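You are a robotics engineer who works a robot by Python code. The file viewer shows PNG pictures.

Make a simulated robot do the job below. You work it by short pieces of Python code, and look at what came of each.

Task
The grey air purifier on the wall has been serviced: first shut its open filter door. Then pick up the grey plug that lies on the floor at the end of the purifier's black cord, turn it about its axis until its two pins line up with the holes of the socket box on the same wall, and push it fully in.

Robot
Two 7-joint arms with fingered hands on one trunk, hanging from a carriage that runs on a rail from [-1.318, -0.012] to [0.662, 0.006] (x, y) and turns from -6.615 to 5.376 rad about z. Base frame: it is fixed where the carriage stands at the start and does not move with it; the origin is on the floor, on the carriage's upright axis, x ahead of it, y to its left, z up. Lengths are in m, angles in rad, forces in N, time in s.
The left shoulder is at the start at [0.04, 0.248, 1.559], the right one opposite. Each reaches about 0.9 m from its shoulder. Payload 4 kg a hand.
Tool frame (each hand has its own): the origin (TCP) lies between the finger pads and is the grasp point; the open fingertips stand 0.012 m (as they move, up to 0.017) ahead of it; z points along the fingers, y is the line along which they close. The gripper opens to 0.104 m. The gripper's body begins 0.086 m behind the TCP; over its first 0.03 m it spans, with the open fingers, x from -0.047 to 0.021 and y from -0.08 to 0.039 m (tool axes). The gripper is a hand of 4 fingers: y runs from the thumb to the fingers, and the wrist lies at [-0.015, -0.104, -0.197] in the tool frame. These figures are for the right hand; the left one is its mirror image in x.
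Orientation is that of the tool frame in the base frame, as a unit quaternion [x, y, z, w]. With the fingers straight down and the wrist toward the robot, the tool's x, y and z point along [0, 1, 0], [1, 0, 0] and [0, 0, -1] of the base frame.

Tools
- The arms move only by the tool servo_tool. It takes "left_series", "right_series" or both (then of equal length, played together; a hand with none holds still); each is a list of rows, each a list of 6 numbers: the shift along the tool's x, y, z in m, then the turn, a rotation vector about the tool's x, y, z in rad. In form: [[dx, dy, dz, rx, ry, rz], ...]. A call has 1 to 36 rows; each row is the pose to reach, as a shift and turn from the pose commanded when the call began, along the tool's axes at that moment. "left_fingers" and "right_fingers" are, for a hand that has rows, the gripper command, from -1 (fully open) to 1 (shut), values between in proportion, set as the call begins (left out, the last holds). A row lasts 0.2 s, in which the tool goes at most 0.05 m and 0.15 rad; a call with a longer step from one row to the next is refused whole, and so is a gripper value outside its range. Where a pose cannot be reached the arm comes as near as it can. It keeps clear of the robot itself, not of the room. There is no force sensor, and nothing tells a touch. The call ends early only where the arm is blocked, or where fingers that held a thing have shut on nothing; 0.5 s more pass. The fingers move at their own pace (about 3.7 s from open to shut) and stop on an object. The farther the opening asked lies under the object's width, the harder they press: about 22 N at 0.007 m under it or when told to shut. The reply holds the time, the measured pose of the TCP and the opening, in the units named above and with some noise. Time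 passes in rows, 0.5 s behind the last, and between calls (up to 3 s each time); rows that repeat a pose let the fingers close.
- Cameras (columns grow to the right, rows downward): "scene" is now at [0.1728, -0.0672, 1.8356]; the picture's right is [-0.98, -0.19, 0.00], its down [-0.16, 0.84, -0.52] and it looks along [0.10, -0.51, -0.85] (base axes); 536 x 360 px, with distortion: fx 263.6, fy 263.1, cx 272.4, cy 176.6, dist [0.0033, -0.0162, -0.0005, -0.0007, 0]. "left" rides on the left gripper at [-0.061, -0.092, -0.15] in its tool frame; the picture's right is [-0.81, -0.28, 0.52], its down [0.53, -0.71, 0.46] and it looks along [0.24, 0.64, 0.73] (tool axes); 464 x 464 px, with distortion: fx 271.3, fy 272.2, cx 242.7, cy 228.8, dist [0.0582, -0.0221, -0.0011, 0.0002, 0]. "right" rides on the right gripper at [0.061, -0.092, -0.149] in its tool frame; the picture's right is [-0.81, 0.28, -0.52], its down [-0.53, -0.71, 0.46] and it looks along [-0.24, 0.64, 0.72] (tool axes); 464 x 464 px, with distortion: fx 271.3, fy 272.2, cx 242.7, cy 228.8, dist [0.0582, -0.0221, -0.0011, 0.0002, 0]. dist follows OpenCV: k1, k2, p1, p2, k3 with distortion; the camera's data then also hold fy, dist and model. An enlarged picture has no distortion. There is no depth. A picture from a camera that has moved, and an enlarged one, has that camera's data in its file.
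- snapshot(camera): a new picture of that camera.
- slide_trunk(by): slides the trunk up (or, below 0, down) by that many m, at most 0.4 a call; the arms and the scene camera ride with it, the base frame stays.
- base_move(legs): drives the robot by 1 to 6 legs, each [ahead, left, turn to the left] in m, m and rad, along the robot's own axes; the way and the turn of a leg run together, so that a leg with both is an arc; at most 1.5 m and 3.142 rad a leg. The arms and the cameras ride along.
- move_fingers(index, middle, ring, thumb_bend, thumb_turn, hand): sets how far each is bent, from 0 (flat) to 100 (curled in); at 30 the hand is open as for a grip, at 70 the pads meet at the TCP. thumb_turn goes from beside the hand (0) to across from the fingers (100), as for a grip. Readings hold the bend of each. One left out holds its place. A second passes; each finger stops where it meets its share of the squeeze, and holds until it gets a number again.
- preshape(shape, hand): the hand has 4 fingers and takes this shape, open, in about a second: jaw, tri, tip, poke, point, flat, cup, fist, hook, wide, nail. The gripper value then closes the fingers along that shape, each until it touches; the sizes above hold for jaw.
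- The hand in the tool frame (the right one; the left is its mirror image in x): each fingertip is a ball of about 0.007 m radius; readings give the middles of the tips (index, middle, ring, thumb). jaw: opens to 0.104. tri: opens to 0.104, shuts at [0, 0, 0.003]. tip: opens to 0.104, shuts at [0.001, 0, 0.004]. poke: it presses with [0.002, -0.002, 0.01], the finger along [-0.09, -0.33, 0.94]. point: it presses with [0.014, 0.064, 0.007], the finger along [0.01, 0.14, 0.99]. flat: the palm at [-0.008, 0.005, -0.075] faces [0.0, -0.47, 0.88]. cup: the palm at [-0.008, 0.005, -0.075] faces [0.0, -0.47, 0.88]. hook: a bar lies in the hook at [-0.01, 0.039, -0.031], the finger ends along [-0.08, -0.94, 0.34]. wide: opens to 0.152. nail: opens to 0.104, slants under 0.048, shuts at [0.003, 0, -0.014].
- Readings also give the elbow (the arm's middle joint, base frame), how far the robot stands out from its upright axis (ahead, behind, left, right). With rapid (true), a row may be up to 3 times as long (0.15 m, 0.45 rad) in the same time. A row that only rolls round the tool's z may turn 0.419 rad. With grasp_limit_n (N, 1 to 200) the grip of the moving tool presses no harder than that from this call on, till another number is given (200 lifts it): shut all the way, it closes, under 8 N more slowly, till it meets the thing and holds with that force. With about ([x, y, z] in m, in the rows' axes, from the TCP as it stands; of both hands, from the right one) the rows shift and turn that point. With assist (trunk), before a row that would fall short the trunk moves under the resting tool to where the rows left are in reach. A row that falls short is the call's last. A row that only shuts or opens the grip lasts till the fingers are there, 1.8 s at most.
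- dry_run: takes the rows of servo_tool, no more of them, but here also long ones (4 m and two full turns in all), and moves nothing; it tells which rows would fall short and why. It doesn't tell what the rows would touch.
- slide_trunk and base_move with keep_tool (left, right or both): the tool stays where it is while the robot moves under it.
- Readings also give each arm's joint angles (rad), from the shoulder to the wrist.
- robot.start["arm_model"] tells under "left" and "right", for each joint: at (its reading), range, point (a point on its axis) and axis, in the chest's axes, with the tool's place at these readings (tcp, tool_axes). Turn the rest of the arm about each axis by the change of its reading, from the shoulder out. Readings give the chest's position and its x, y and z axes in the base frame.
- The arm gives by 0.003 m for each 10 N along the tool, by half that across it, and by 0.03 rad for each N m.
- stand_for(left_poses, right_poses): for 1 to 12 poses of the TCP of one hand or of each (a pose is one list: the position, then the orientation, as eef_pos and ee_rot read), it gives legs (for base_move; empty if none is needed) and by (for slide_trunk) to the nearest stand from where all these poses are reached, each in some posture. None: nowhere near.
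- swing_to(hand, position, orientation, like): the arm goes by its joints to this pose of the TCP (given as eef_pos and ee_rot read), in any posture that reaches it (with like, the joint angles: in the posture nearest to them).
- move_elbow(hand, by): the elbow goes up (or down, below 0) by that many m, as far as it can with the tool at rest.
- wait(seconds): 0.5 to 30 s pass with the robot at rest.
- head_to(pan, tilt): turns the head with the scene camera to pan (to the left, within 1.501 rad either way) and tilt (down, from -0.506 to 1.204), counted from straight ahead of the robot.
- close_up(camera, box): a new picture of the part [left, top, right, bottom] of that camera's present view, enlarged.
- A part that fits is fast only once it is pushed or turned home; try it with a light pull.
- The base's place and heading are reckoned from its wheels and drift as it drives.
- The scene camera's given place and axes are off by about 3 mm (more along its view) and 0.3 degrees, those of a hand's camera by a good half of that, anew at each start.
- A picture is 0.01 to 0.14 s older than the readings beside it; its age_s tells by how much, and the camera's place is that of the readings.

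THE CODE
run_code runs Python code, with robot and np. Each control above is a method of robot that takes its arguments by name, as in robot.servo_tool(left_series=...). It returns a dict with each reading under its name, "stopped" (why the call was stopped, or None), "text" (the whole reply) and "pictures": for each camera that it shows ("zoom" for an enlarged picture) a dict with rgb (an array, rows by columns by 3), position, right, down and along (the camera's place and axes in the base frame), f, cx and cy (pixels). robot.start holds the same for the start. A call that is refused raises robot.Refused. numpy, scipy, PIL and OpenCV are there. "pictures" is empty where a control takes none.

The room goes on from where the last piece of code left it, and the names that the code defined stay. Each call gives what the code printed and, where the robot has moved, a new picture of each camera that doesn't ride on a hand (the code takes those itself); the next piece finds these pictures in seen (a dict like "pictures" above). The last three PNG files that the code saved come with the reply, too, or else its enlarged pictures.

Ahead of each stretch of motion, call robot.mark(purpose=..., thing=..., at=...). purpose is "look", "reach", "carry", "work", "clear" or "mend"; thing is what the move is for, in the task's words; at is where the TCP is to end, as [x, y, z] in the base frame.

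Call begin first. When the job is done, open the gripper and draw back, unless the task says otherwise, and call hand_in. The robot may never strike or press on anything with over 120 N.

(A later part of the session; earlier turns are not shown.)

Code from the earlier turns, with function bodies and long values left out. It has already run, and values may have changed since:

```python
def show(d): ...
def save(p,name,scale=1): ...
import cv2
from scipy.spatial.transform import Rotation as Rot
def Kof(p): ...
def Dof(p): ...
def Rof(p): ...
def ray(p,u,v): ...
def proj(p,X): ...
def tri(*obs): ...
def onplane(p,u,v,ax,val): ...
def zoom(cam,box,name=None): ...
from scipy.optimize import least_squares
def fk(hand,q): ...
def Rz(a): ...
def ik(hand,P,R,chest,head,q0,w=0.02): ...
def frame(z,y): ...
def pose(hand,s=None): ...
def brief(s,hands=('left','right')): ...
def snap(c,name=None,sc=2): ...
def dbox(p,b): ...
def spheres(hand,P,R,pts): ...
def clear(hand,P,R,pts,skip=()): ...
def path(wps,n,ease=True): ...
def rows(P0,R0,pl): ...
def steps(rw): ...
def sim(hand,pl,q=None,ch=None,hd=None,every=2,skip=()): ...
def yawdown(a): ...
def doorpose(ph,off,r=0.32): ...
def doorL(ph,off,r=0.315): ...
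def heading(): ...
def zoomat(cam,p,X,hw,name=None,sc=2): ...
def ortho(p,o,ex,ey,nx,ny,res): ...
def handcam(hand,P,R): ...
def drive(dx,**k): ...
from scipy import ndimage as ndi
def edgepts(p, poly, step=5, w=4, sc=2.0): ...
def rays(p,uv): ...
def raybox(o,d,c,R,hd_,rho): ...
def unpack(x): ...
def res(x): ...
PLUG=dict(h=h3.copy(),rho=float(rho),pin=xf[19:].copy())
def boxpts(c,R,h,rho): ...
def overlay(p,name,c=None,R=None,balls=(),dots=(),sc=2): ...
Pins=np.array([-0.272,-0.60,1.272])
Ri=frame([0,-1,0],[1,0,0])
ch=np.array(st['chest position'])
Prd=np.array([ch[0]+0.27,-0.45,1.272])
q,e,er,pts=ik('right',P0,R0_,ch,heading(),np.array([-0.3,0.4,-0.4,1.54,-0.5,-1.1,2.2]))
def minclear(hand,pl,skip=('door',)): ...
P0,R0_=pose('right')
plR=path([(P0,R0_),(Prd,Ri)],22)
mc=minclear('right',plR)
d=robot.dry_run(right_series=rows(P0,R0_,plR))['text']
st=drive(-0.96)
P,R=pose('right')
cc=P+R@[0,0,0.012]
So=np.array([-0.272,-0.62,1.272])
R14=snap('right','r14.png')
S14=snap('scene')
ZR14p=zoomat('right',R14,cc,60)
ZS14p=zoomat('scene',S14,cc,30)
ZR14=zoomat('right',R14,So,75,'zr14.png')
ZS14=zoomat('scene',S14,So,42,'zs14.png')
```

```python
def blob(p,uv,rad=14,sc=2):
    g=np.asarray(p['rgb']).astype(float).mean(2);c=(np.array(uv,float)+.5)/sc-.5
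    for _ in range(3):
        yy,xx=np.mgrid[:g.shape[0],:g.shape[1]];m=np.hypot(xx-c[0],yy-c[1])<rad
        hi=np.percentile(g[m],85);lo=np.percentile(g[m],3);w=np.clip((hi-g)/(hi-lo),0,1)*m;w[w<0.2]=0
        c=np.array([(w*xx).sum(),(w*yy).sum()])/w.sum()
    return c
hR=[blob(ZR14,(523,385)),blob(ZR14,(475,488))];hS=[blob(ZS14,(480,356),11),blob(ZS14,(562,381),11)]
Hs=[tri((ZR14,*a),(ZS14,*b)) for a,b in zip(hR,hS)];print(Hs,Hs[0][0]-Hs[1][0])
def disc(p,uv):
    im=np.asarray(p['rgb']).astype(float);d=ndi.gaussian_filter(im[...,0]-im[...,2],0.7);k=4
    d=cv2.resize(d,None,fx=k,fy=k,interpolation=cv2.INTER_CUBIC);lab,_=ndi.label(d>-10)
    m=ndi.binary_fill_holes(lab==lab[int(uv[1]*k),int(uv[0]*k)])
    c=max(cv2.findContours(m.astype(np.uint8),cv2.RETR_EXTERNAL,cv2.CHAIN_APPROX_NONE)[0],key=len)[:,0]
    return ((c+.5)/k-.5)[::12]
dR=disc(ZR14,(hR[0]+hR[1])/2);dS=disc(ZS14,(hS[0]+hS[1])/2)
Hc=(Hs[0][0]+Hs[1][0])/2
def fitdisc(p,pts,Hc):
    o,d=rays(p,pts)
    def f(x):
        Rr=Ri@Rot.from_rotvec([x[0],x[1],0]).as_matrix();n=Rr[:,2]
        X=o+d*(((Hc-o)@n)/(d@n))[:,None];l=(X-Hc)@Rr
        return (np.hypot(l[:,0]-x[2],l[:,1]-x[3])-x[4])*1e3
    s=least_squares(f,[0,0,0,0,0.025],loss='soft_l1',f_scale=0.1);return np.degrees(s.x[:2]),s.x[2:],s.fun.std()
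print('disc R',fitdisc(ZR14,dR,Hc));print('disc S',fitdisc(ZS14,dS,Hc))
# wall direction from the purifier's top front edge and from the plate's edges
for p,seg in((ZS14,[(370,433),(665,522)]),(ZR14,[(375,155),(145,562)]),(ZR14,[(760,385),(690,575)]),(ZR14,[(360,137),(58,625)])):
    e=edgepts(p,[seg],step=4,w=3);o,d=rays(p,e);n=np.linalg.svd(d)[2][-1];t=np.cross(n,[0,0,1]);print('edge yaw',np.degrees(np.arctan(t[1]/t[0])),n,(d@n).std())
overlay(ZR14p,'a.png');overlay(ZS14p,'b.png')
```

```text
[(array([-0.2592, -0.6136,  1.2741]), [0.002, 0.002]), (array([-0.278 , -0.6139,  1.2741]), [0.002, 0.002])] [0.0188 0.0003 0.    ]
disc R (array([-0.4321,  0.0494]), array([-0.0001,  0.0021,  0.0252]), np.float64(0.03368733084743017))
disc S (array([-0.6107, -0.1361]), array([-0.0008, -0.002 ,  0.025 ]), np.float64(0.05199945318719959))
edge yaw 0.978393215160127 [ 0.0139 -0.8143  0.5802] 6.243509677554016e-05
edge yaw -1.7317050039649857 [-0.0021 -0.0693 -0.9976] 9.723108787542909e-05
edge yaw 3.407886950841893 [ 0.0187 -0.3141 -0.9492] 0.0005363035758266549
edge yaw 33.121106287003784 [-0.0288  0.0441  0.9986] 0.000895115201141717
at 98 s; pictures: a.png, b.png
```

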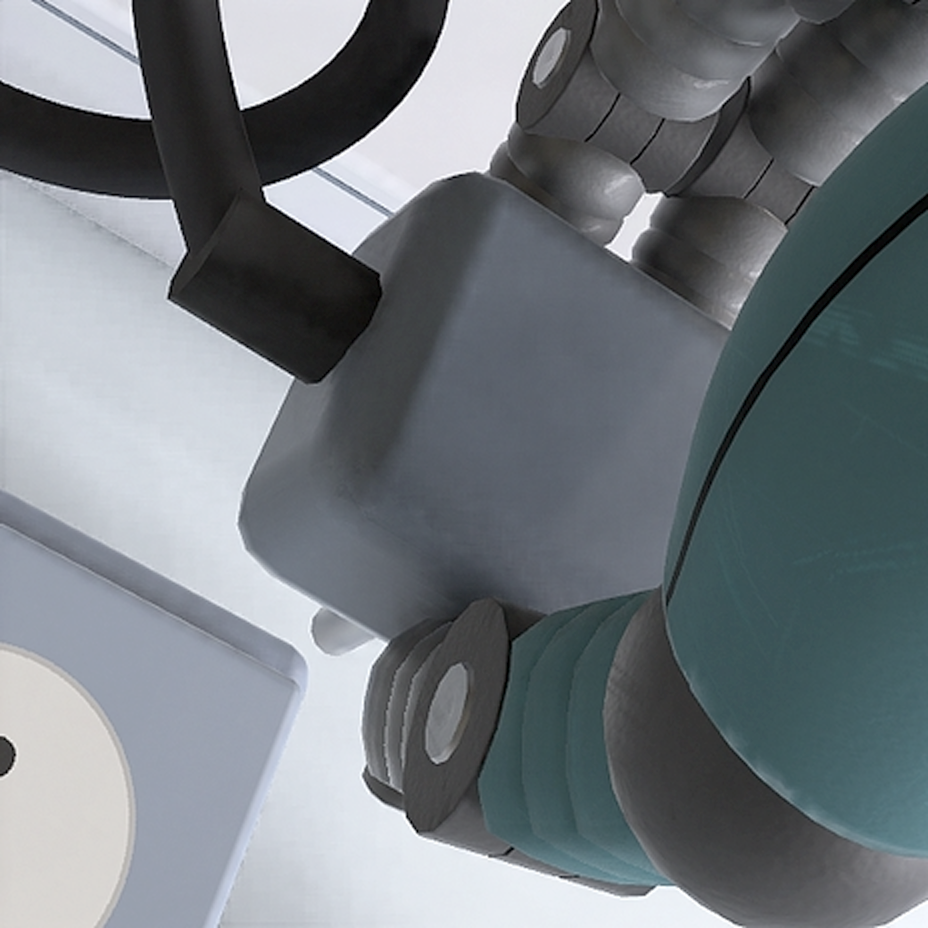

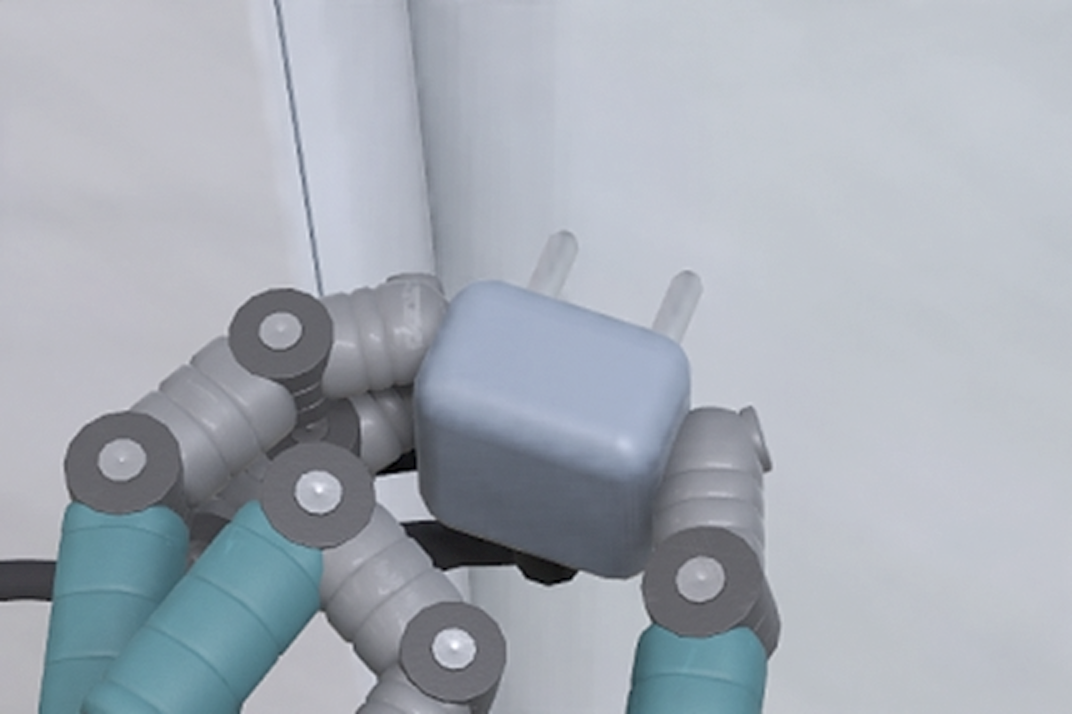

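```python
segR=[[(355,250),(375,225),(435,183),(470,172),(492,177),(725,330)],[(293,380),(247,485),(238,522),(250,555),(280,578),(380,637)]]
segS=[[(450,303),(465,288),(490,280),(525,290)],[(568,303),(648,330)],[(683,348),(690,375),(688,405)],[(642,570),(620,578),(585,572),(440,520),(422,498),(416,440),(415,385),(428,350)]]
eR=edgepts(ZR14p,segR,w=3);eS=edgepts(ZS14p,segS,w=3)
def fitplug(vs,pins,c0,R0m,free_dims=False):
    RY=[rays(p,e) for p,e in vs]
    def f(x):
        c=x[:3];R=R0m@Rot.from_rotvec(x[3:6]).as_matrix();off=[np.zeros(3),x[6:9]];o=[]
        for (oo,d),ff in zip(RY,off): o.append(raybox(oo+ff,d,c,R,PLUG['h']+x[9:12],PLUG['rho']+x[12])/0.00015)
        for v,s,uv in pins:
            oo,d=ray(vs[v][0],uv[0]/2-.25,uv[1]/2-.25);X=c+R@np.array([0,s*0.0095,PLUG['pin'][2]+x[13]])-oo-off[v];o.append(np.cross(d,X)/0.00007)
        o.append(x[6:9]/0.004);o.append(x[9:14]/0.00015);return np.concatenate(o)
    s=least_squares(f,np.r_[c0,np.zeros(11)],loss='soft_l1',x_scale=np.r_[[.001]*3,[.03]*3,[.001]*8])
    x=s.x;return x[:3],R0m@Rot.from_rotvec(x[3:6]).as_matrix(),x[6:9],x[9:],np.sqrt(np.mean(s.fun**2))
P,R=pose('right')
c14,Rp14,offS,dd,rms=fitplug([(ZR14p,eR),(ZS14p,eS)],[(0,-1,(333,633)),(1,1,(564,244)),(1,-1,(688,284))],P+R@[0,0,0.005],R)
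print('plug in tool',R.T@(c14-P),np.degrees(Rot.from_matrix(R.T@Rp14).as_rotvec()),'vs Ri',np.degrees(Rot.from_matrix(Ri.T@Rp14).as_rotvec()),'offS',offS,dd,rms)
def shifted(p,o): q=dict(p);q['position']=np.array(p['position'])+o;return q
overlay(ZR14p,'a.png',c14,Rp14);overlay(shifted(ZS14p,offS),'b.png',c14,Rp14)
Hs=[tri((ZR14,*a),(shifted(ZS14,offS),*b)) for a,b in zip(hR,hS)];print(Hs)
print('pin',tri((ZR14p,333/2-.25,633/2-.25),(ZS14p,688/2-.25,284/2-.25)))
```

```text
plug in tool [-0.0008 -0.0022  0.0014] [0.0751 1.0785 0.3346] vs Ri [-1.1326  1.0249  0.7245] offS [0.0044 0.0003 0.0005] [-0.0001 -0.0001 -0.0001 -0.      0.    ] 0.6543341563642979
[(array([-0.2567, -0.6142,  1.2743]), [0.0001, 0.0001]), (array([-0.2756, -0.6144,  1.2744]), [0.0001, 0.0001])]
pin (array([-0.2798, -0.4824,  1.2711]), [0.0021, 0.0021])
at 98 s; pictures: a.png, b.png
```

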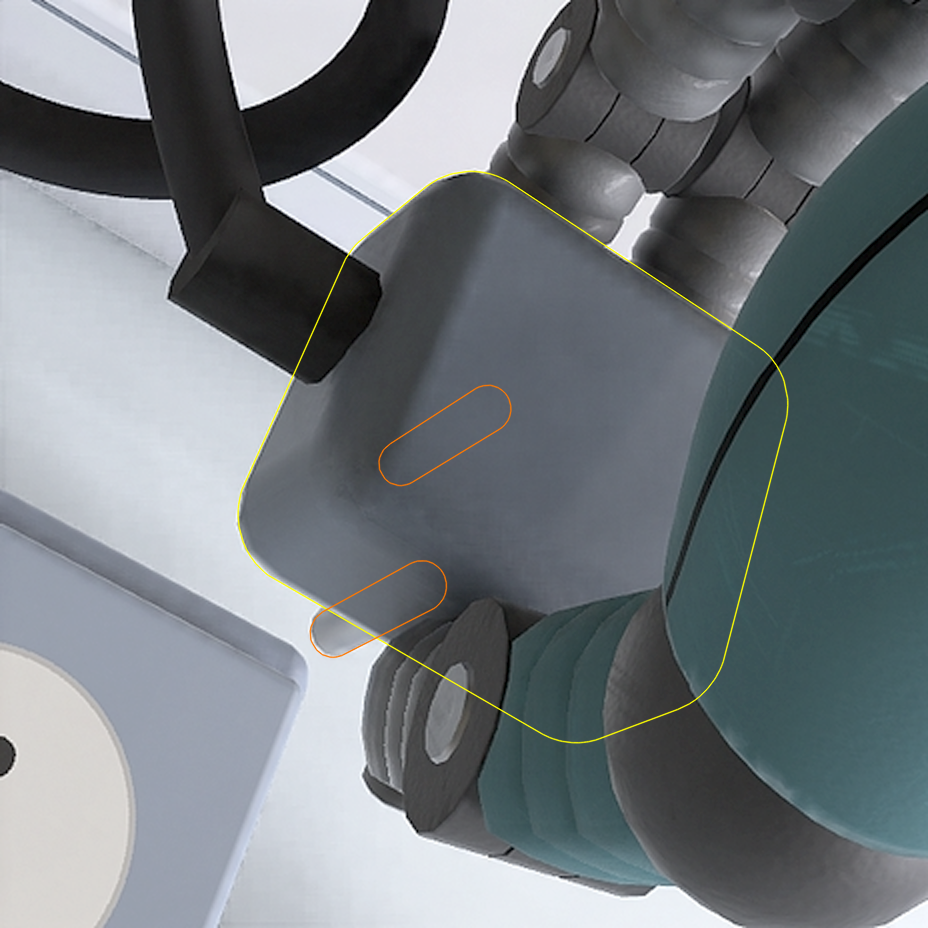

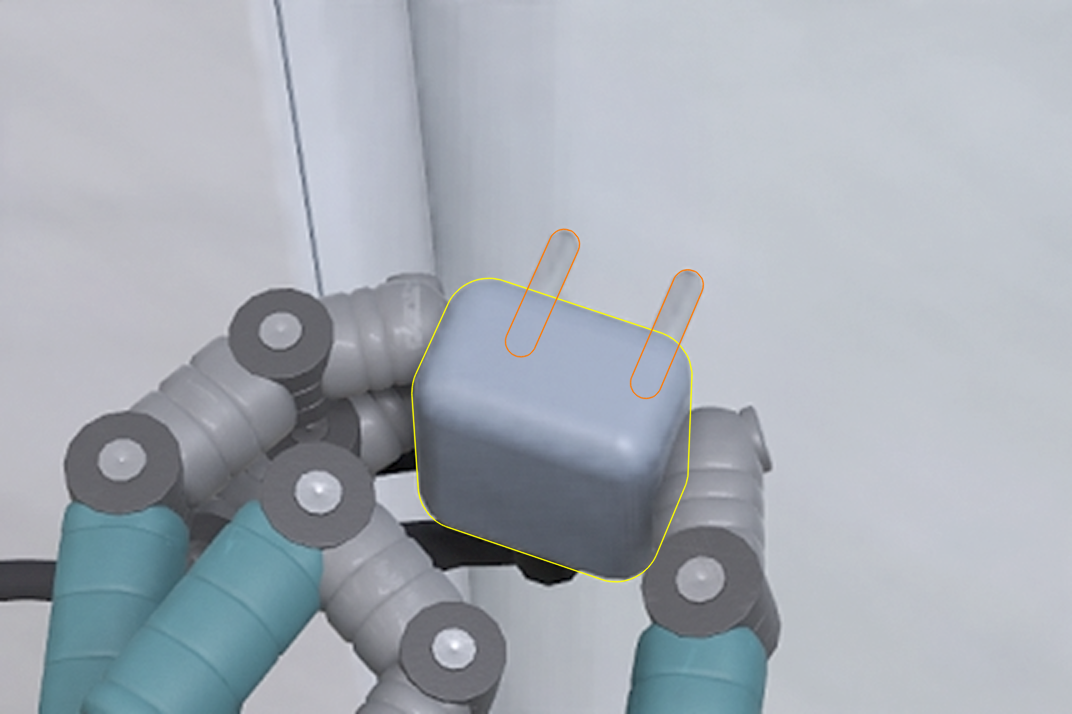

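```python
Hc=(Hs[0][0]+Hs[1][0])/2;Rs=Ri@Rot.from_rotvec(np.radians([-0.75,0,0])).as_matrix();nS=Rs[:,2]
ct=R.T@(c14-P);Rt=R.T@Rp14
def tcp_for(gap): 
    Rw=Rs@Rt.T;return Hc-nS*(0.0312+gap)-Rw@ct,Rw
pl=path([(P,R),tcp_for(0.009)],9);print(pl[-1][0],minclear('right',pl,skip=('door','socket')))
robot.mark(purpose='carry',thing='grey plug',at=[float(x) for x in tcp_for(0)[0]])
st=robot.servo_tool(right_series=rows(P,R,pl));brief(st,('right',));print(st['right_fingertips'])
def look():
    P,R=pose('right');cc=P+R@[0,-0.002,0.018]
    a=snap('right');b=snap('scene')
    return zoomat('right',a,cc,66),zoomat('scene',b,cc,30)
ZR15,ZS15=look();P,R=pose('right');st15=st
overlay(ZR15,'a.png',P+R@ct,R@Rt,dots=[h[0] for h in Hs]);overlay(shifted(ZS15,offS),'b.png',P+R@ct,R@Rt,dots=[h[0] for h in Hs])
```

```text
[-0.2645 -0.5727  1.2735] (np.float64(0.051), 'fing', 'duct')
stopped None t 100.5 base [-0.5432, -0.0061, -0.748] chest [-0.543, -0.0052, 1.5785] out [0.621, 0.094, 0.454, 0.516]
right [-0.2656, -0.5712, 1.2733] [0.489, 0.502, -0.502, 0.507] gap 0.028 q [0.508, 0.714, -1.155, 1.848, -0.887, -1.189, 0.131] elbow [-0.7128, -0.4502, 1.3542] bend [60.0, 60.0, 100.0, 56.0, 100.0]
[[0.0076, 0.0198, 0.0038], [-0.0086, 0.0209, 0.0041], [-0.0252, -0.0038, -0.0665], [-0.0014, -0.0254, 0.003]]
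at 101 s; pictures: scene, a.png, b.png
```

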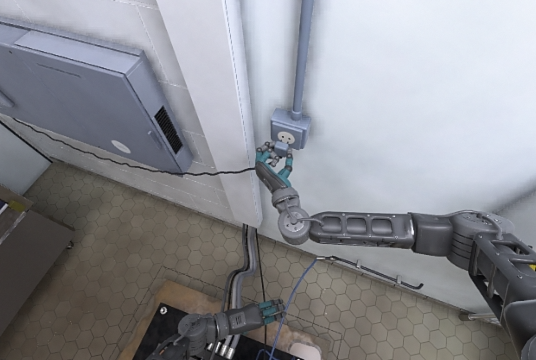

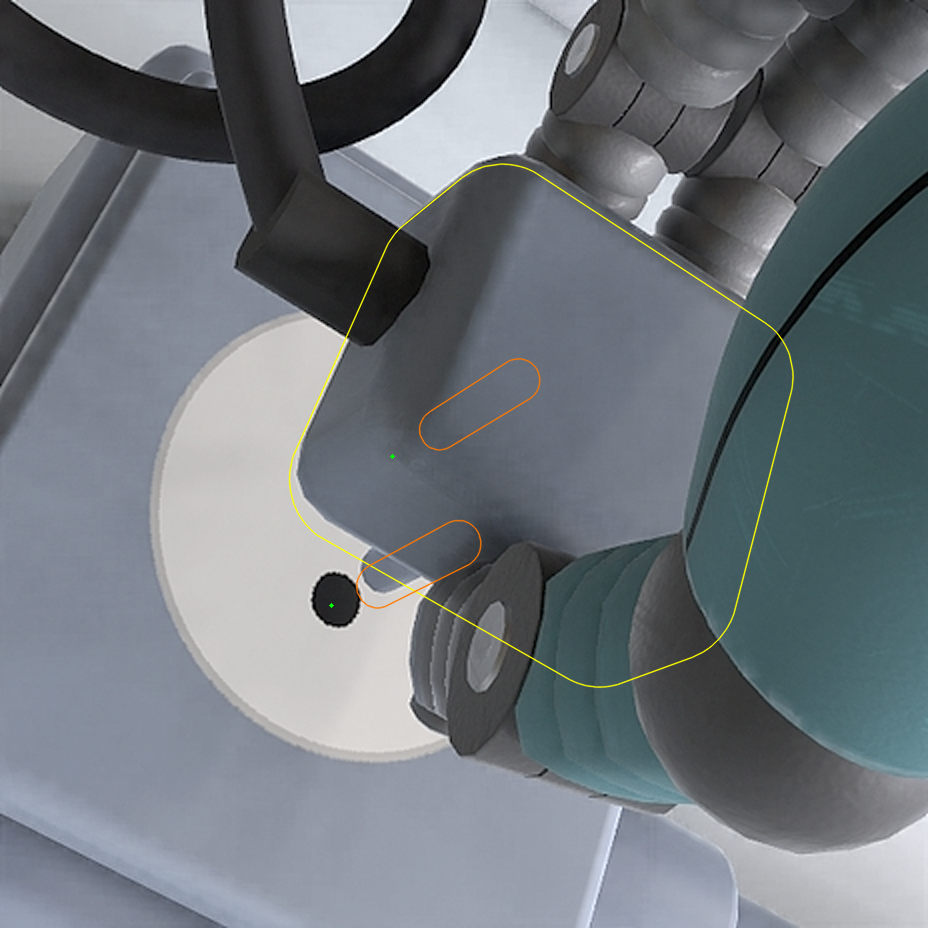

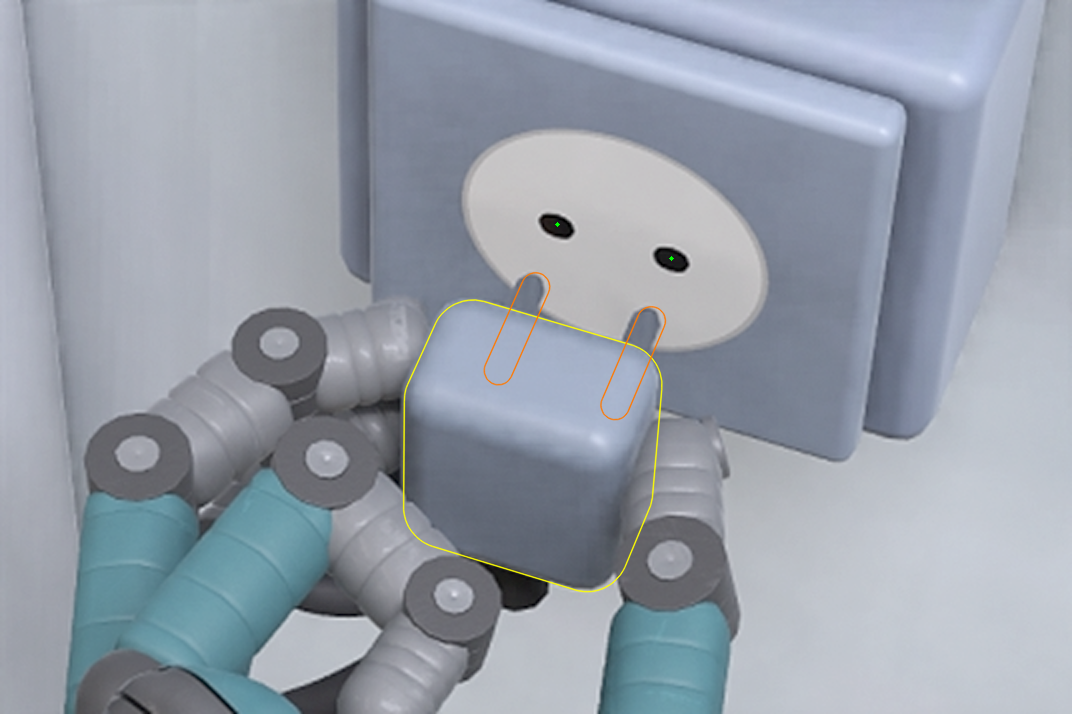

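```python
segR=[[(405,222),(470,168),(505,154),(525,157),(740,297)],[(346,345),(304,438),(297,470),(307,498),(335,520),(428,580)]]
segS=[[(440,312),(455,300),(475,296),(510,305)],[(545,315),(620,337)],[(652,355),(658,378),(655,410)],[(610,580),(590,588),(550,580),(500,566)],[(404,510),(404,400),(415,360)]]
eR=edgepts(ZR15,segR,w=3);eS=edgepts(ZS15,segS,w=2.5)
def crop(p,c,hw,k=8):
    im=np.asarray(p['rgb']).astype(np.uint8);x,y=int(c[0]/2)-hw,int(c[1]/2)-hw
    return cv2.resize(im[y:y+2*hw,x:x+2*hw],None,fx=k,fy=k,interpolation=cv2.INTER_CUBIC),(x,y)
def capfit(p,c,rad,a0,a1):
    an=np.radians(np.linspace(a0,a1,9));seg=[(c[0]+rad*np.cos(a),c[1]+rad*np.sin(a)) for a in an]
    e=edgepts(p,[seg],step=1.5,w=2.5)
    s=least_squares(lambda x:np.r_[np.hypot(*(e-x[:2]).T)-x[2],(x[2]-rad/2)*0.5],[c[0]/2,c[1]/2,rad/2],loss='soft_l1',f_scale=0.3)
    print('cap',s.x[:2]*2+.5,s.x[2]*2,len(e));return tuple(s.x[:2]*2+.5)
pins=[(0,-1,capfit(ZR15,(381,572),19,70,230)),(1,1,capfit(ZS15,(531,287),13,-160,20)),(1,-1,capfit(ZS15,(647,321),13,-160,20))]
c15,Rp15,off15,dd,rms=fitplug([(ZR15,eR),(ZS15,eS)],pins,P+R@ct,R@Rt)
print('plug in tool',R.T@(c15-P),np.degrees(Rot.from_matrix(R.T@Rp15).as_rotvec()),'vs socket',np.degrees(Rot.from_matrix(Rs.T@Rp15).as_rotvec()),'offS',off15,dd,rms)
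S_=shifted(ZS15,off15);h2,e=tri((ZR15,*blob(ZR15,(335,600),16)),(S_,*blob(ZS15,(671,259),14)));print('hole',h2,e)
pin2=c15+Rp15@[0,-0.0095,0.0292];print('pin - hole (down, +x, in)',Rs.T@(pin2-h2), Rs.T@(tri((ZR15,*(np.array(pins[0][2])/2-.25)),(S_,*(np.array(pins[2][2])/2-.25)))[0]-h2))
print(blob(ZR15,(335,600),16)*2+.5)
ax=[c15+Rp15@[0,k*0.0095,0.0292] for k in(-1,1)];ax=[a+nS*((h2-a)@nS) for a in ax]
overlay(ZR15,'a.png',c15,Rp15,dots=ax);overlay(S_,'b.png',c15,Rp15,dots=ax)
```

```text
cap [382.9618 570.002 ] 21.96208545277373 14
cap [529.837  287.6918] 13.964078150460587 16
cap [645.5831 321.2365] 13.916937190835972 16
plug in tool [-0.0013 -0.0005  0.0019] [-0.3047  1.9375  0.3929] vs socket [-0.5816  0.9115 -0.0796] offS [0.0051 0.0014 0.0029] [ 0.     -0.0002 -0.0001 -0.0002 -0.0002] 0.9604141519523152
hole [-0.2746 -0.6147  1.2747] [0.0, 0.0]
pin - hole (down, +x, in) [ 0.0005 -0.0001 -0.0122] [ 0.0005 -0.0001 -0.0124]
[335.5714 599.4077]
at 101 s; pictures: a.png, b.png
```

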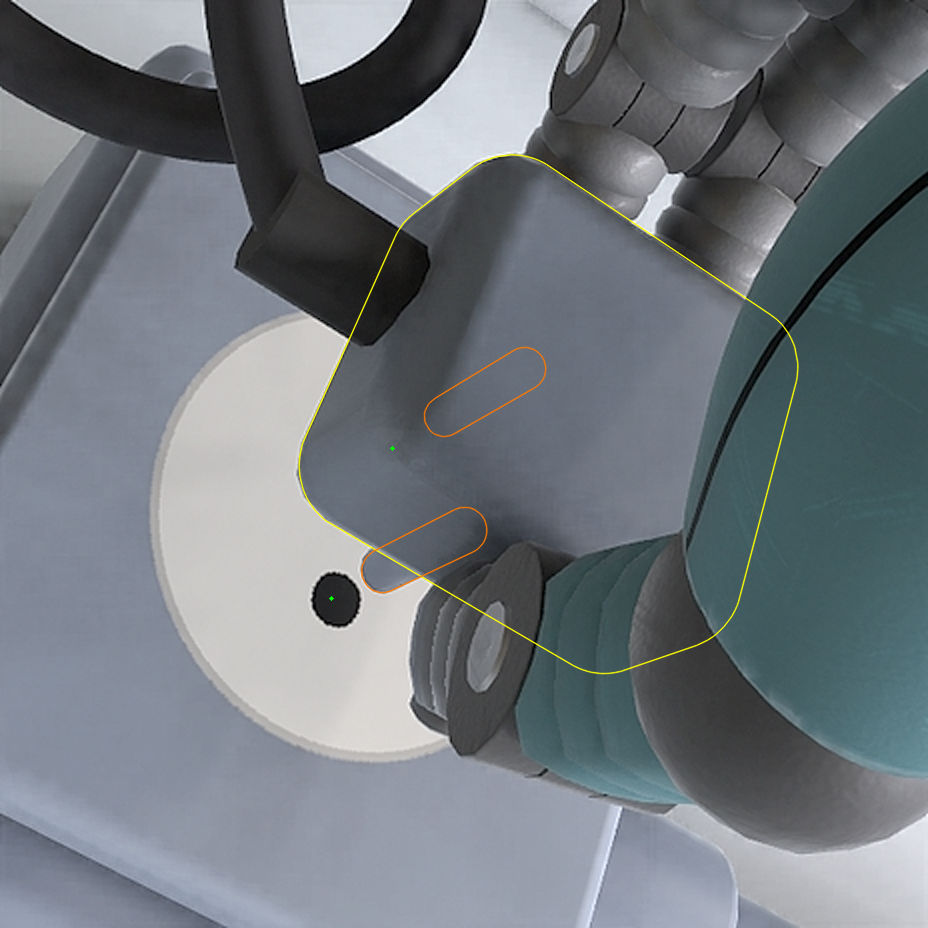

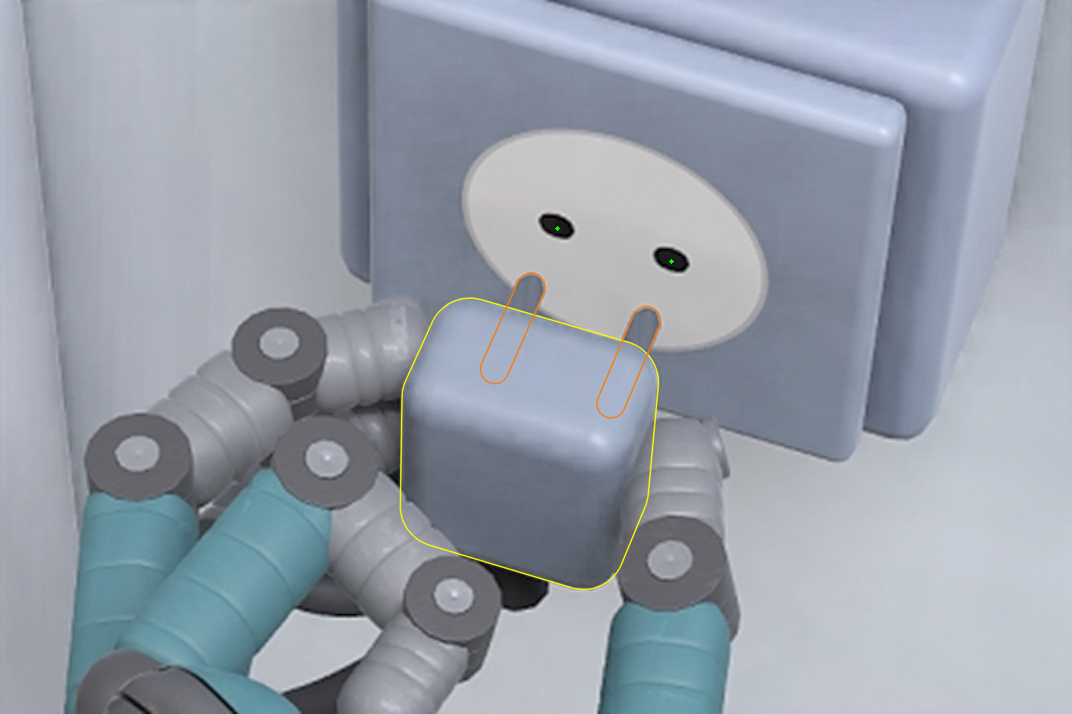

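```python
ct=R.T@(c15-P);Rt=R.T@Rp15;Hc=h2+Rs@[0,0.0095,0]
pl=[tcp_for(g) for g in(0.007,0.004,0.002,0.0,-0.002,-0.0045,-0.007)]
print(np.array(rows(P,R,pl)))
robot.mark(purpose='work',thing='grey plug into the socket',at=[float(x) for x in tcp_for(-0.019)[0]])
st=robot.servo_tool(right_series=rows(P,R,pl));brief(st,('right',));print(st['right_fingertips'],pl[-1][0]);cmd=pl[-1]
ZR16,ZS16=look();P,R=pose('right')
overlay(ZR16,'a.png',P+R@ct,R@Rt);overlay(ZS16,'b.png')
```

```text
[[ 0.      0.0004  0.0034  0.0103 -0.0158  0.0011]
 [ 0.0001  0.0004  0.0064  0.0103 -0.0158  0.0011]
 [ 0.0001  0.0004  0.0084  0.0103 -0.0158  0.0011]
 [ 0.0001  0.0004  0.0104  0.0103 -0.0158  0.0011]
 [ 0.0002  0.0004  0.0124  0.0103 -0.0158  0.0011]
 [ 0.0002  0.0004  0.0149  0.0103 -0.0158  0.0011]
 [ 0.0003  0.0004  0.0174  0.0103 -0.0158  0.0011]]
stopped None t 102.6 base [-0.5432, -0.0061, -0.748] chest [-0.5442, -0.0046, 1.5796] out [0.633, 0.094, 0.455, 0.517]
right [-0.2636, -0.5861, 1.2729] [0.491, 0.493, -0.507, 0.508] gap 0.0267 q [0.518, 0.712, -1.141, 1.808, -0.892, -1.166, 0.15] elbow [-0.7097, -0.4509, 1.358] bend [60.0, 60.0, 100.0, 57.0, 100.0]
[[0.0096, 0.0194, 0.0043], [-0.0086, 0.0209, 0.0041], [-0.0252, -0.0038, -0.0665], [-0.0014, -0.0254, 0.003]] [-0.2649 -0.5886  1.2734]
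at 103 s; pictures: scene, a.png, b.png
```

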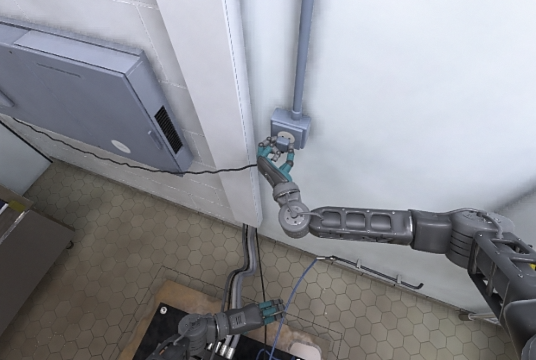

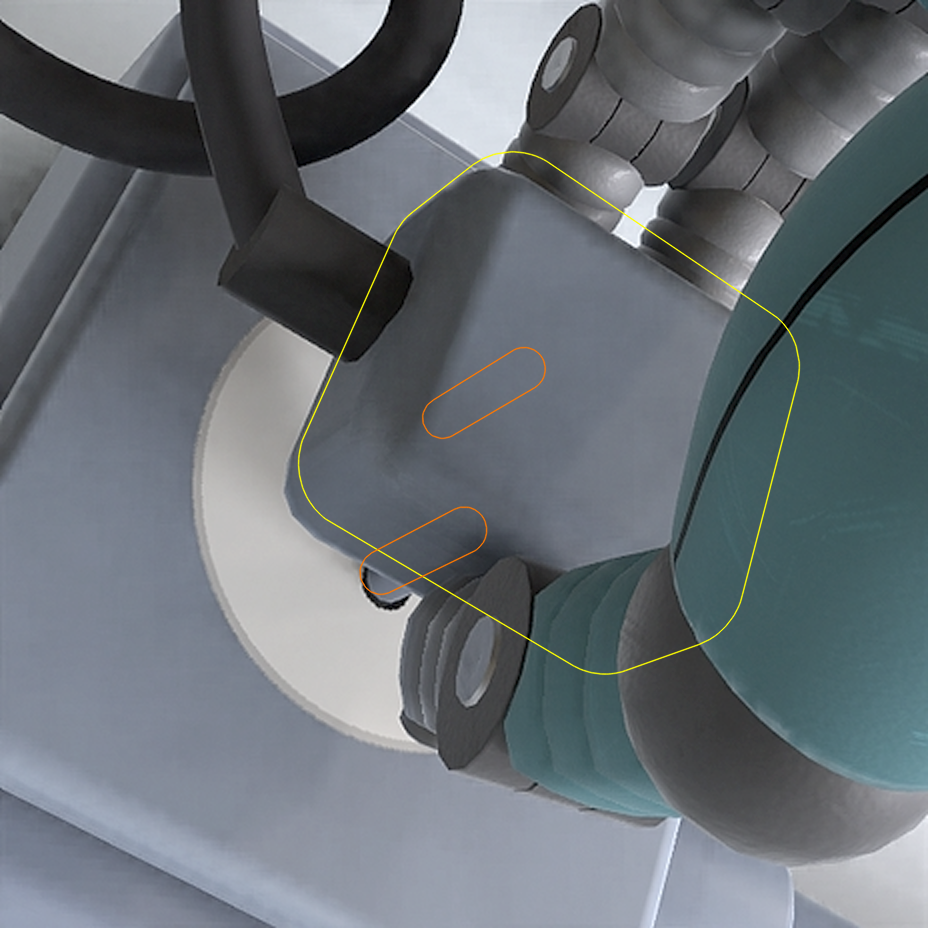

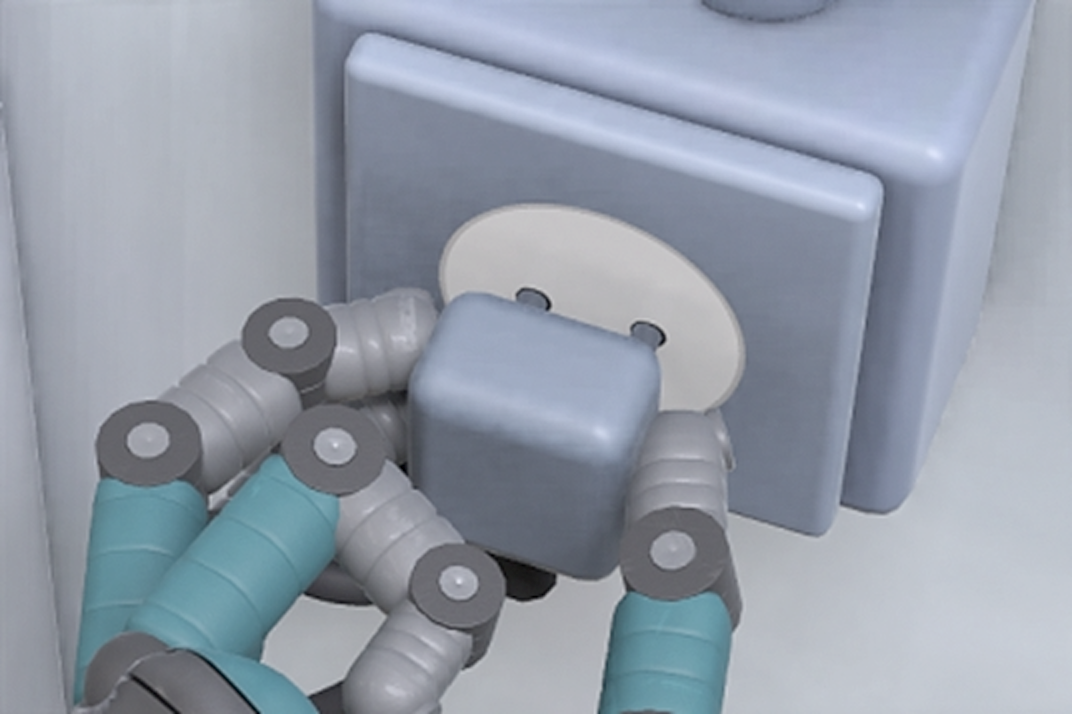

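```python
lat=np.array([-0.001,0,0])
pl=[(tcp_for(g)[0]+lat,tcp_for(g)[1]) for g in(-0.010,-0.013,-0.016,-0.019,-0.022,-0.024,-0.0255)]
st=robot.servo_tool(right_series=rows(*cmd,pl));brief(st,('right',));print(st['right_fingertips'],pl[-1][0],tcp_for(-0.019)[0]);cmd=pl[-1]
ZR17,ZS17=look();P,R=pose('right')
cfull=Hc-nS*0.0122
overlay(ZR17,'a.png');overlay(shifted(ZS17,off15),'b.png',cfull,Rs,dots=[Hc+0.025*(Rs[:,0]*np.cos(a)+Rs[:,1]*np.sin(a)) for a in np.linspace(0,6.28,30)])
```

```text
stopped None t 106.8 base [-0.5432, -0.0061, -0.748] chest [-0.543, -0.0045, 1.5789] out [0.64, 0.094, 0.455, 0.52]
right [-0.2631, -0.5973, 1.2738] [0.492, 0.495, -0.505, 0.509] gap 0.0278 q [0.525, 0.723, -1.131, 1.794, -0.885, -1.138, 0.162] elbow [-0.7113, -0.4556, 1.3611] bend [61.0, 61.0, 100.0, 56.0, 100.0]
[[0.0085, 0.0203, 0.0041], [-0.0079, 0.0198, 0.0034], [-0.0252, -0.0038, -0.0665], [-0.0014, -0.0254, 0.003]] [-0.2657 -0.6071  1.2734] [-0.2648 -0.6006  1.2734]
at 107 s; pictures: scene, a.png, b.png
```

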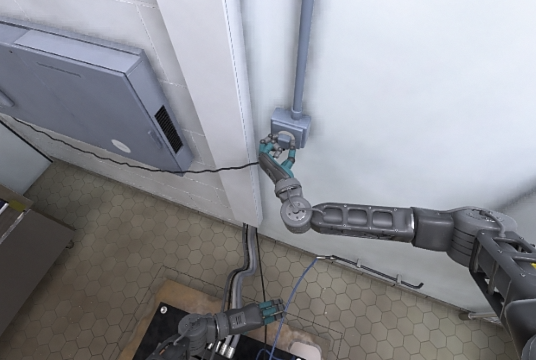

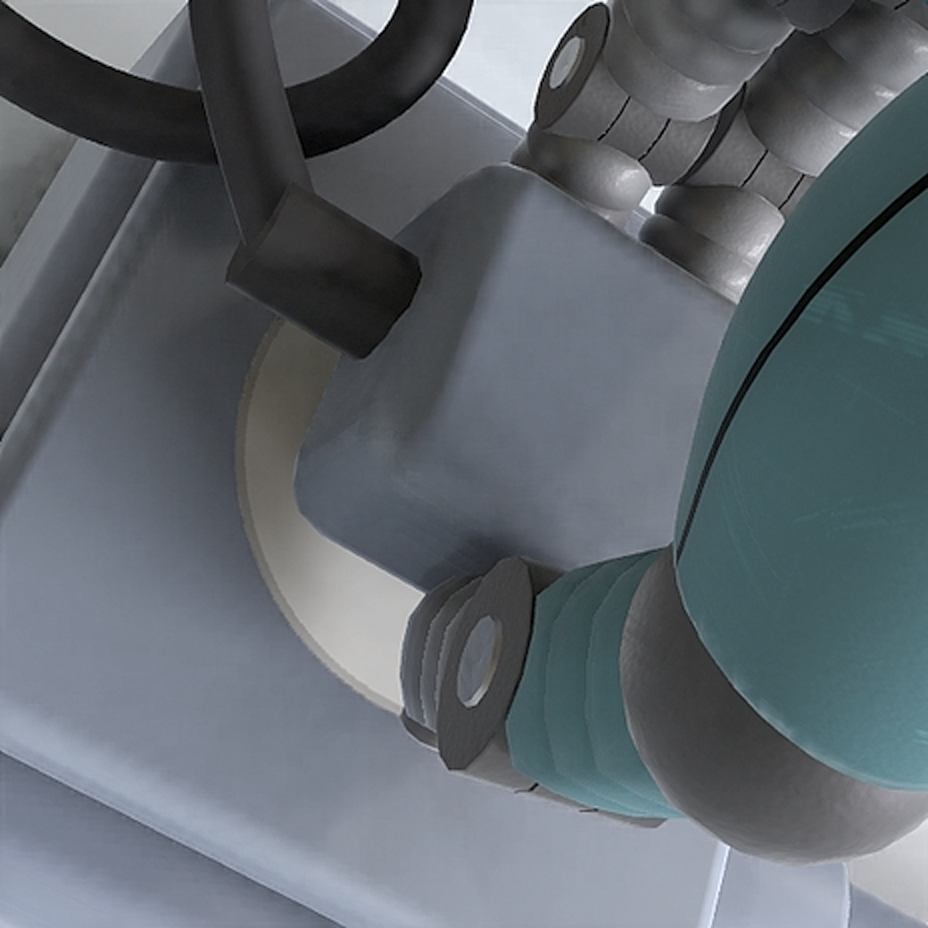

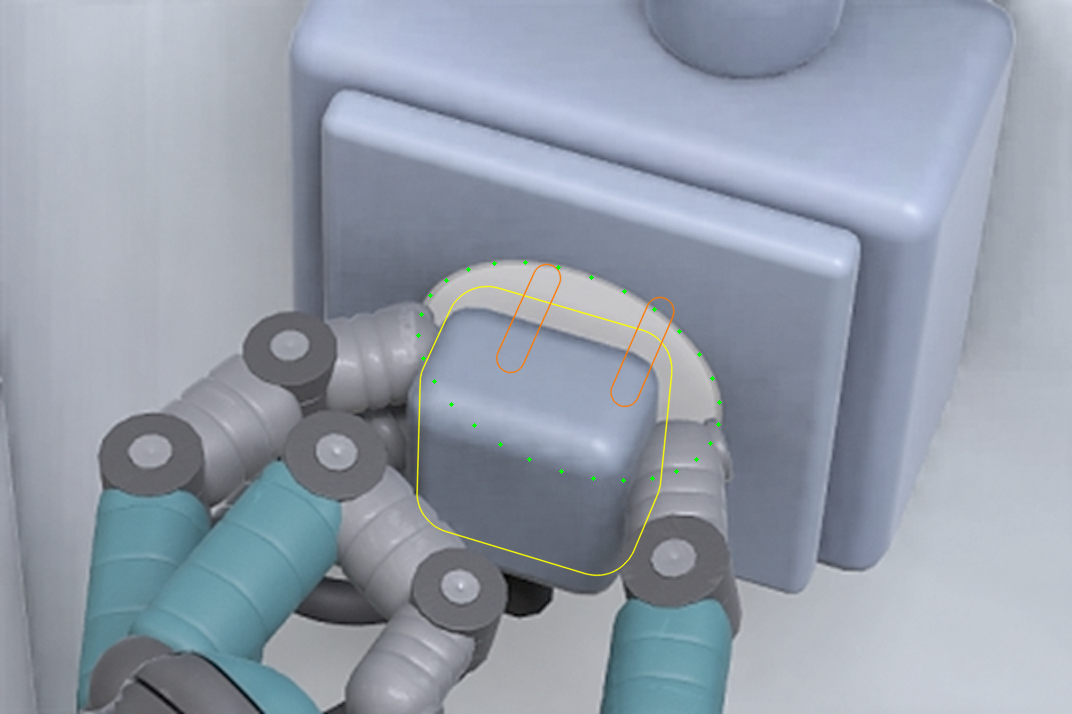

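```python
def fitseat(vR,vS,segR,segS,dsR,dsS):
    eb=[edgepts(vR,segR,w=2.5),edgepts(vS,segS,w=2.5)];RB=[rays(p,e) for p,e in zip((vR,vS),eb)]
    RD=[]
    for p,sg in((vR,dsR),(vS,dsS)):
        q=dict(p);im=np.asarray(p['rgb']).astype(float);d=(im[...,0]-im[...,2])/(im.sum(2)+1)*1000;q['rgb']=np.dstack([d]*3);RD.append(rays(p,edgepts(q,sg,w=4,step=4)))
    def f(x):
        h=x[:3];Rq=Rs@Rot.from_rotvec(x[3:6]).as_matrix();c=h+Rs@[x[10],x[11],0]-Rq[:,2]*(0.0121+x[9]);o=[]
        for i,ff in enumerate([np.zeros(3),x[6:9]]):
            oo,d=RB[i];o.append(raybox(oo+ff,d,c,Rq,PLUG['h']-0.0001,PLUG['rho'])/0.00015)
            oo,d=RD[i];oo=oo+ff;X=oo+d*(((h-oo)@nS)/(d@nS))[:,None];o.append((np.linalg.norm(X-h,axis=1)-0.0251)/0.00015)
        o+=[(x[6:9]-off15)/0.002,x[10:12]/0.0005];return np.concatenate(o)
    s=least_squares(f,np.r_[Hc,0,0,0,off15,0.002,0,0],loss='soft_l1',x_scale=np.r_[[.001]*3,[.03]*3,[.001]*6]);x=s.x
    print('gap mm',round(x[9]*1e3,2),'tilt deg',np.degrees(x[3:6]).round(2),'lateral',x[10:12],'Hc',x[:3],'off',x[6:9],'rms',np.sqrt(np.mean(s.fun**2)).round(2));return x
x=fitseat(ZR17,ZS17,[[(340,355),(300,450),(294,485),(302,515),(330,538),(418,588)],[(520,167),(735,302)]],
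  [[(440,325),(455,311),(478,308),(625,350),(648,362),(658,385),(656,415)],[(612,583),(590,593),(510,573)],[(408,465),(408,405)]],
  [[(272,325),(250,370),(238,430),(236,490),(250,560),(280,622),(325,675),(395,715)]],
  [[(424,298),(450,274),(490,262),(540,261),(600,278),(655,308),(697,350),(718,390),(722,412)]])
S_=shifted(ZS17,x[6:9])
for nm,a,b in[('nail',(402,715),(722,440)),('thumb tip',(400,665),(690,422))]:
    X,e=tri((ZR17,a[0]/2,a[1]/2),(S_,b[0]/2,b[1]/2));print(nm,Rs.T@(X-x[:3]),e)
```

```text
gap mm 4.56 tilt deg [ 0.38 -0.55 -0.25] lateral [-0.0001  0.0002] Hc [-0.2652 -0.6154  1.2747] off [ 0.0057 -0.0021 -0.0009] rms 0.55
nail [-0.0006 -0.0268 -0.0046] [0.0002, 0.0002]
thumb tip [ 0.0002 -0.0213 -0.0022] [0.0003, 0.0003]
at 107 s; pictures: none, as the robot has not moved
```

```python
pl=[(tcp_for(g)[0]+lat*1.5,tcp_for(g)[1]) for g in(-0.0275,-0.0295,-0.031,-0.0325)]
st=robot.servo_tool(right_series=rows(*cmd,pl));brief(st,('right',));print(st['right_fingertips'],pl[-1][0],tcp_for(-0.019)[0]);cmd=pl[-1]
ZR18,ZS18=look();P,R=pose('right')
overlay(ZR18,'a.png');overlay(shifted(ZS18,off15),'b.png',cfull,Rs,dots=[Hc+0.025*(Rs[:,0]*np.cos(a)+Rs[:,1]*np.sin(a)) for a in np.linspace(0,6.28,30)])
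```

```text
stopped None t 110.5 base [-0.5432, -0.0061, -0.748] chest [-0.5431, -0.0043, 1.5788] out [0.643, 0.094, 0.455, 0.522]
right [-0.2622, -0.6024, 1.2731] [0.492, 0.495, -0.504, 0.509] gap 0.0279 q [0.529, 0.728, -1.126, 1.789, -0.881, -1.124, 0.169] elbow [-0.7078, -0.4533, 1.3615] bend [60.0, 61.0, 100.0, 58.0, 100.0]
[[0.0085, 0.0203, 0.0041], [-0.0091, 0.0204, 0.0027], [-0.0252, -0.0038, -0.0665], [-0.0014, -0.0254, 0.003]] [-0.2661 -0.6141  1.2734] [-0.2648 -0.6006  1.2734]
at 111 s; pictures: scene, a.png, b.png
```

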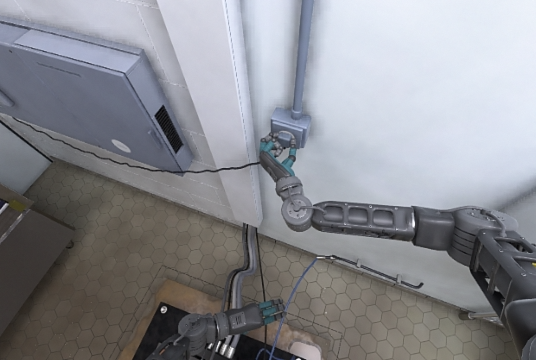

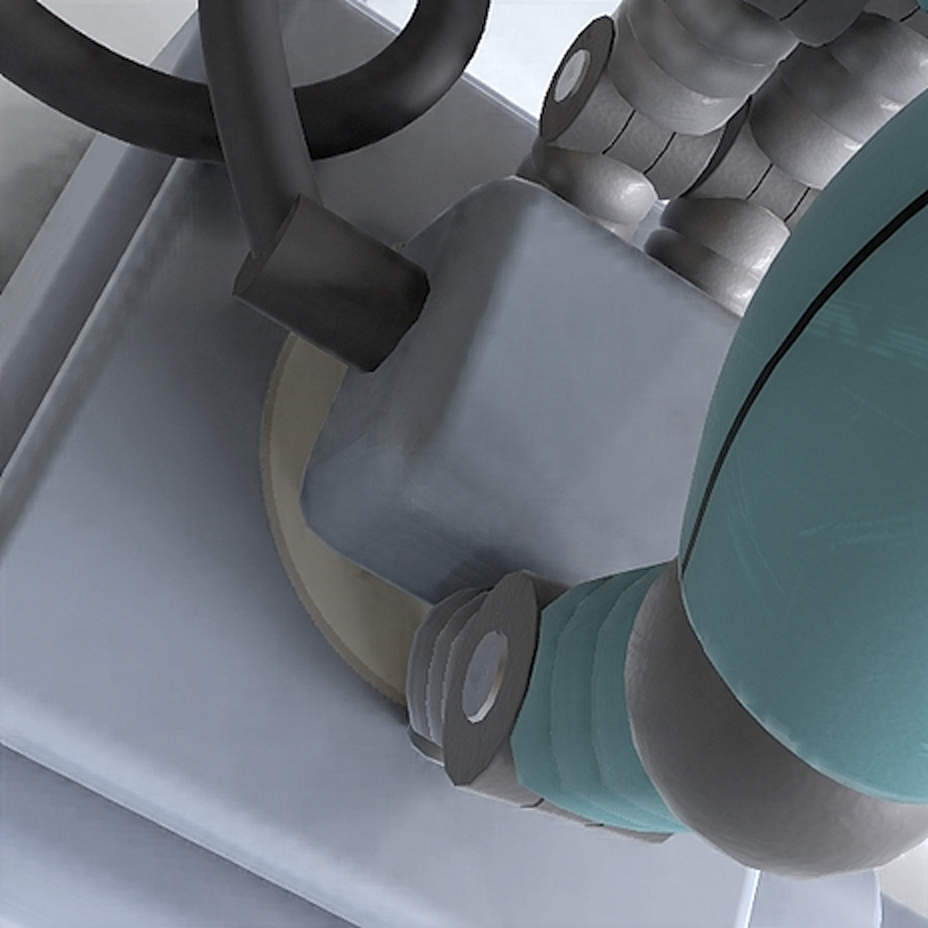

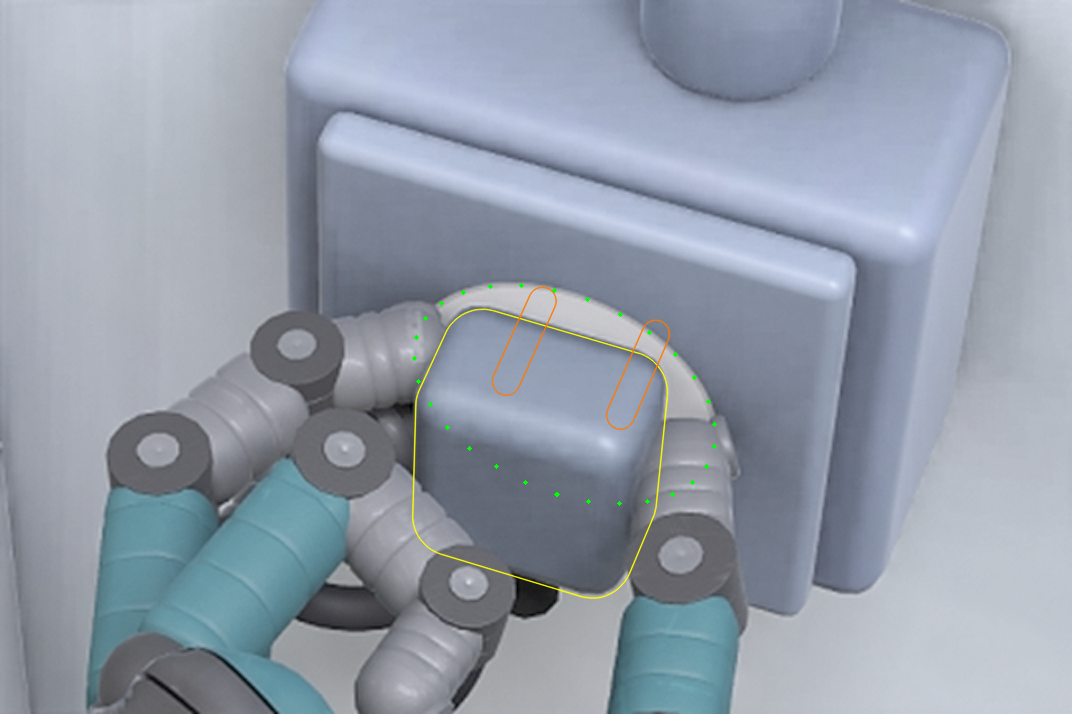

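```python
x18=fitseat(ZR18,ZS18,[[(346,368),(308,465),(301,497),(308,527),(337,552),(428,603)],[(530,181),(740,316)]],
  [[(447,325),(462,311),(485,308),(632,350),(655,362),(665,385),(663,415)],[(619,583),(597,594),(517,574)],[(415,465),(415,405)]],
  [[(290,335),(270,380),(260,440),(262,500),(276,560),(305,620),(345,668),(402,707)]],
  [[(443,297),(470,285),(505,281),(550,286),(600,301),(650,330),(690,370),(712,412)]])
```

```text
gap mm 0.05 tilt deg [ 0.2   0.43 -0.2 ] lateral [-0.0001  0.0002] Hc [-0.2658 -0.6152  1.2748] off [ 0.0047 -0.0001  0.0015] rms 0.53
at 111 s; pictures: none, as the robot has not moved
```

```python
pl=[(tcp_for(g)[0]+lat*k,tcp_for(g)[1]) for g,k in((-0.028,1),(-0.023,0.3),(-0.019,0),(-0.0165,0))]
st=robot.servo_tool(right_series=rows(*cmd,pl));brief(st,('right',));print(st['right_fingertips'],pl[-1][0]);cmd=pl[-1]
ZR19,ZS19=look();P,R=pose('right')
ring=[Hc+0.025*(Rs[:,0]*np.cos(a)+Rs[:,1]*np.sin(a)) for a in np.linspace(0,6.28,30)]
overlay(ZR19,'a.png');overlay(shifted(ZS19,off15),'b.png',cfull,Rs,dots=ring)
```

```text
stopped None t 113.9 base [-0.5432, -0.0061, -0.748] chest [-0.5431, -0.0049, 1.5786] out [0.642, 0.094, 0.454, 0.521]
right [-0.2642, -0.6014, 1.2753] [0.488, 0.493, -0.509, 0.51] gap 0.0271 q [0.522, 0.721, -1.127, 1.789, -0.892, -1.138, 0.159] elbow [-0.7076, -0.4533, 1.3591] bend [60.0, 60.0, 100.0, 56.0, 100.0]
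[[0.0085, 0.0203, 0.0041], [-0.0081, 0.0202, 0.0044], [-0.0252, -0.0038, -0.0665], [0.0006, -0.0247, 0.003]] [-0.2648 -0.5981  1.2734]
at 114 s; pictures: scene, a.png, b.png
```

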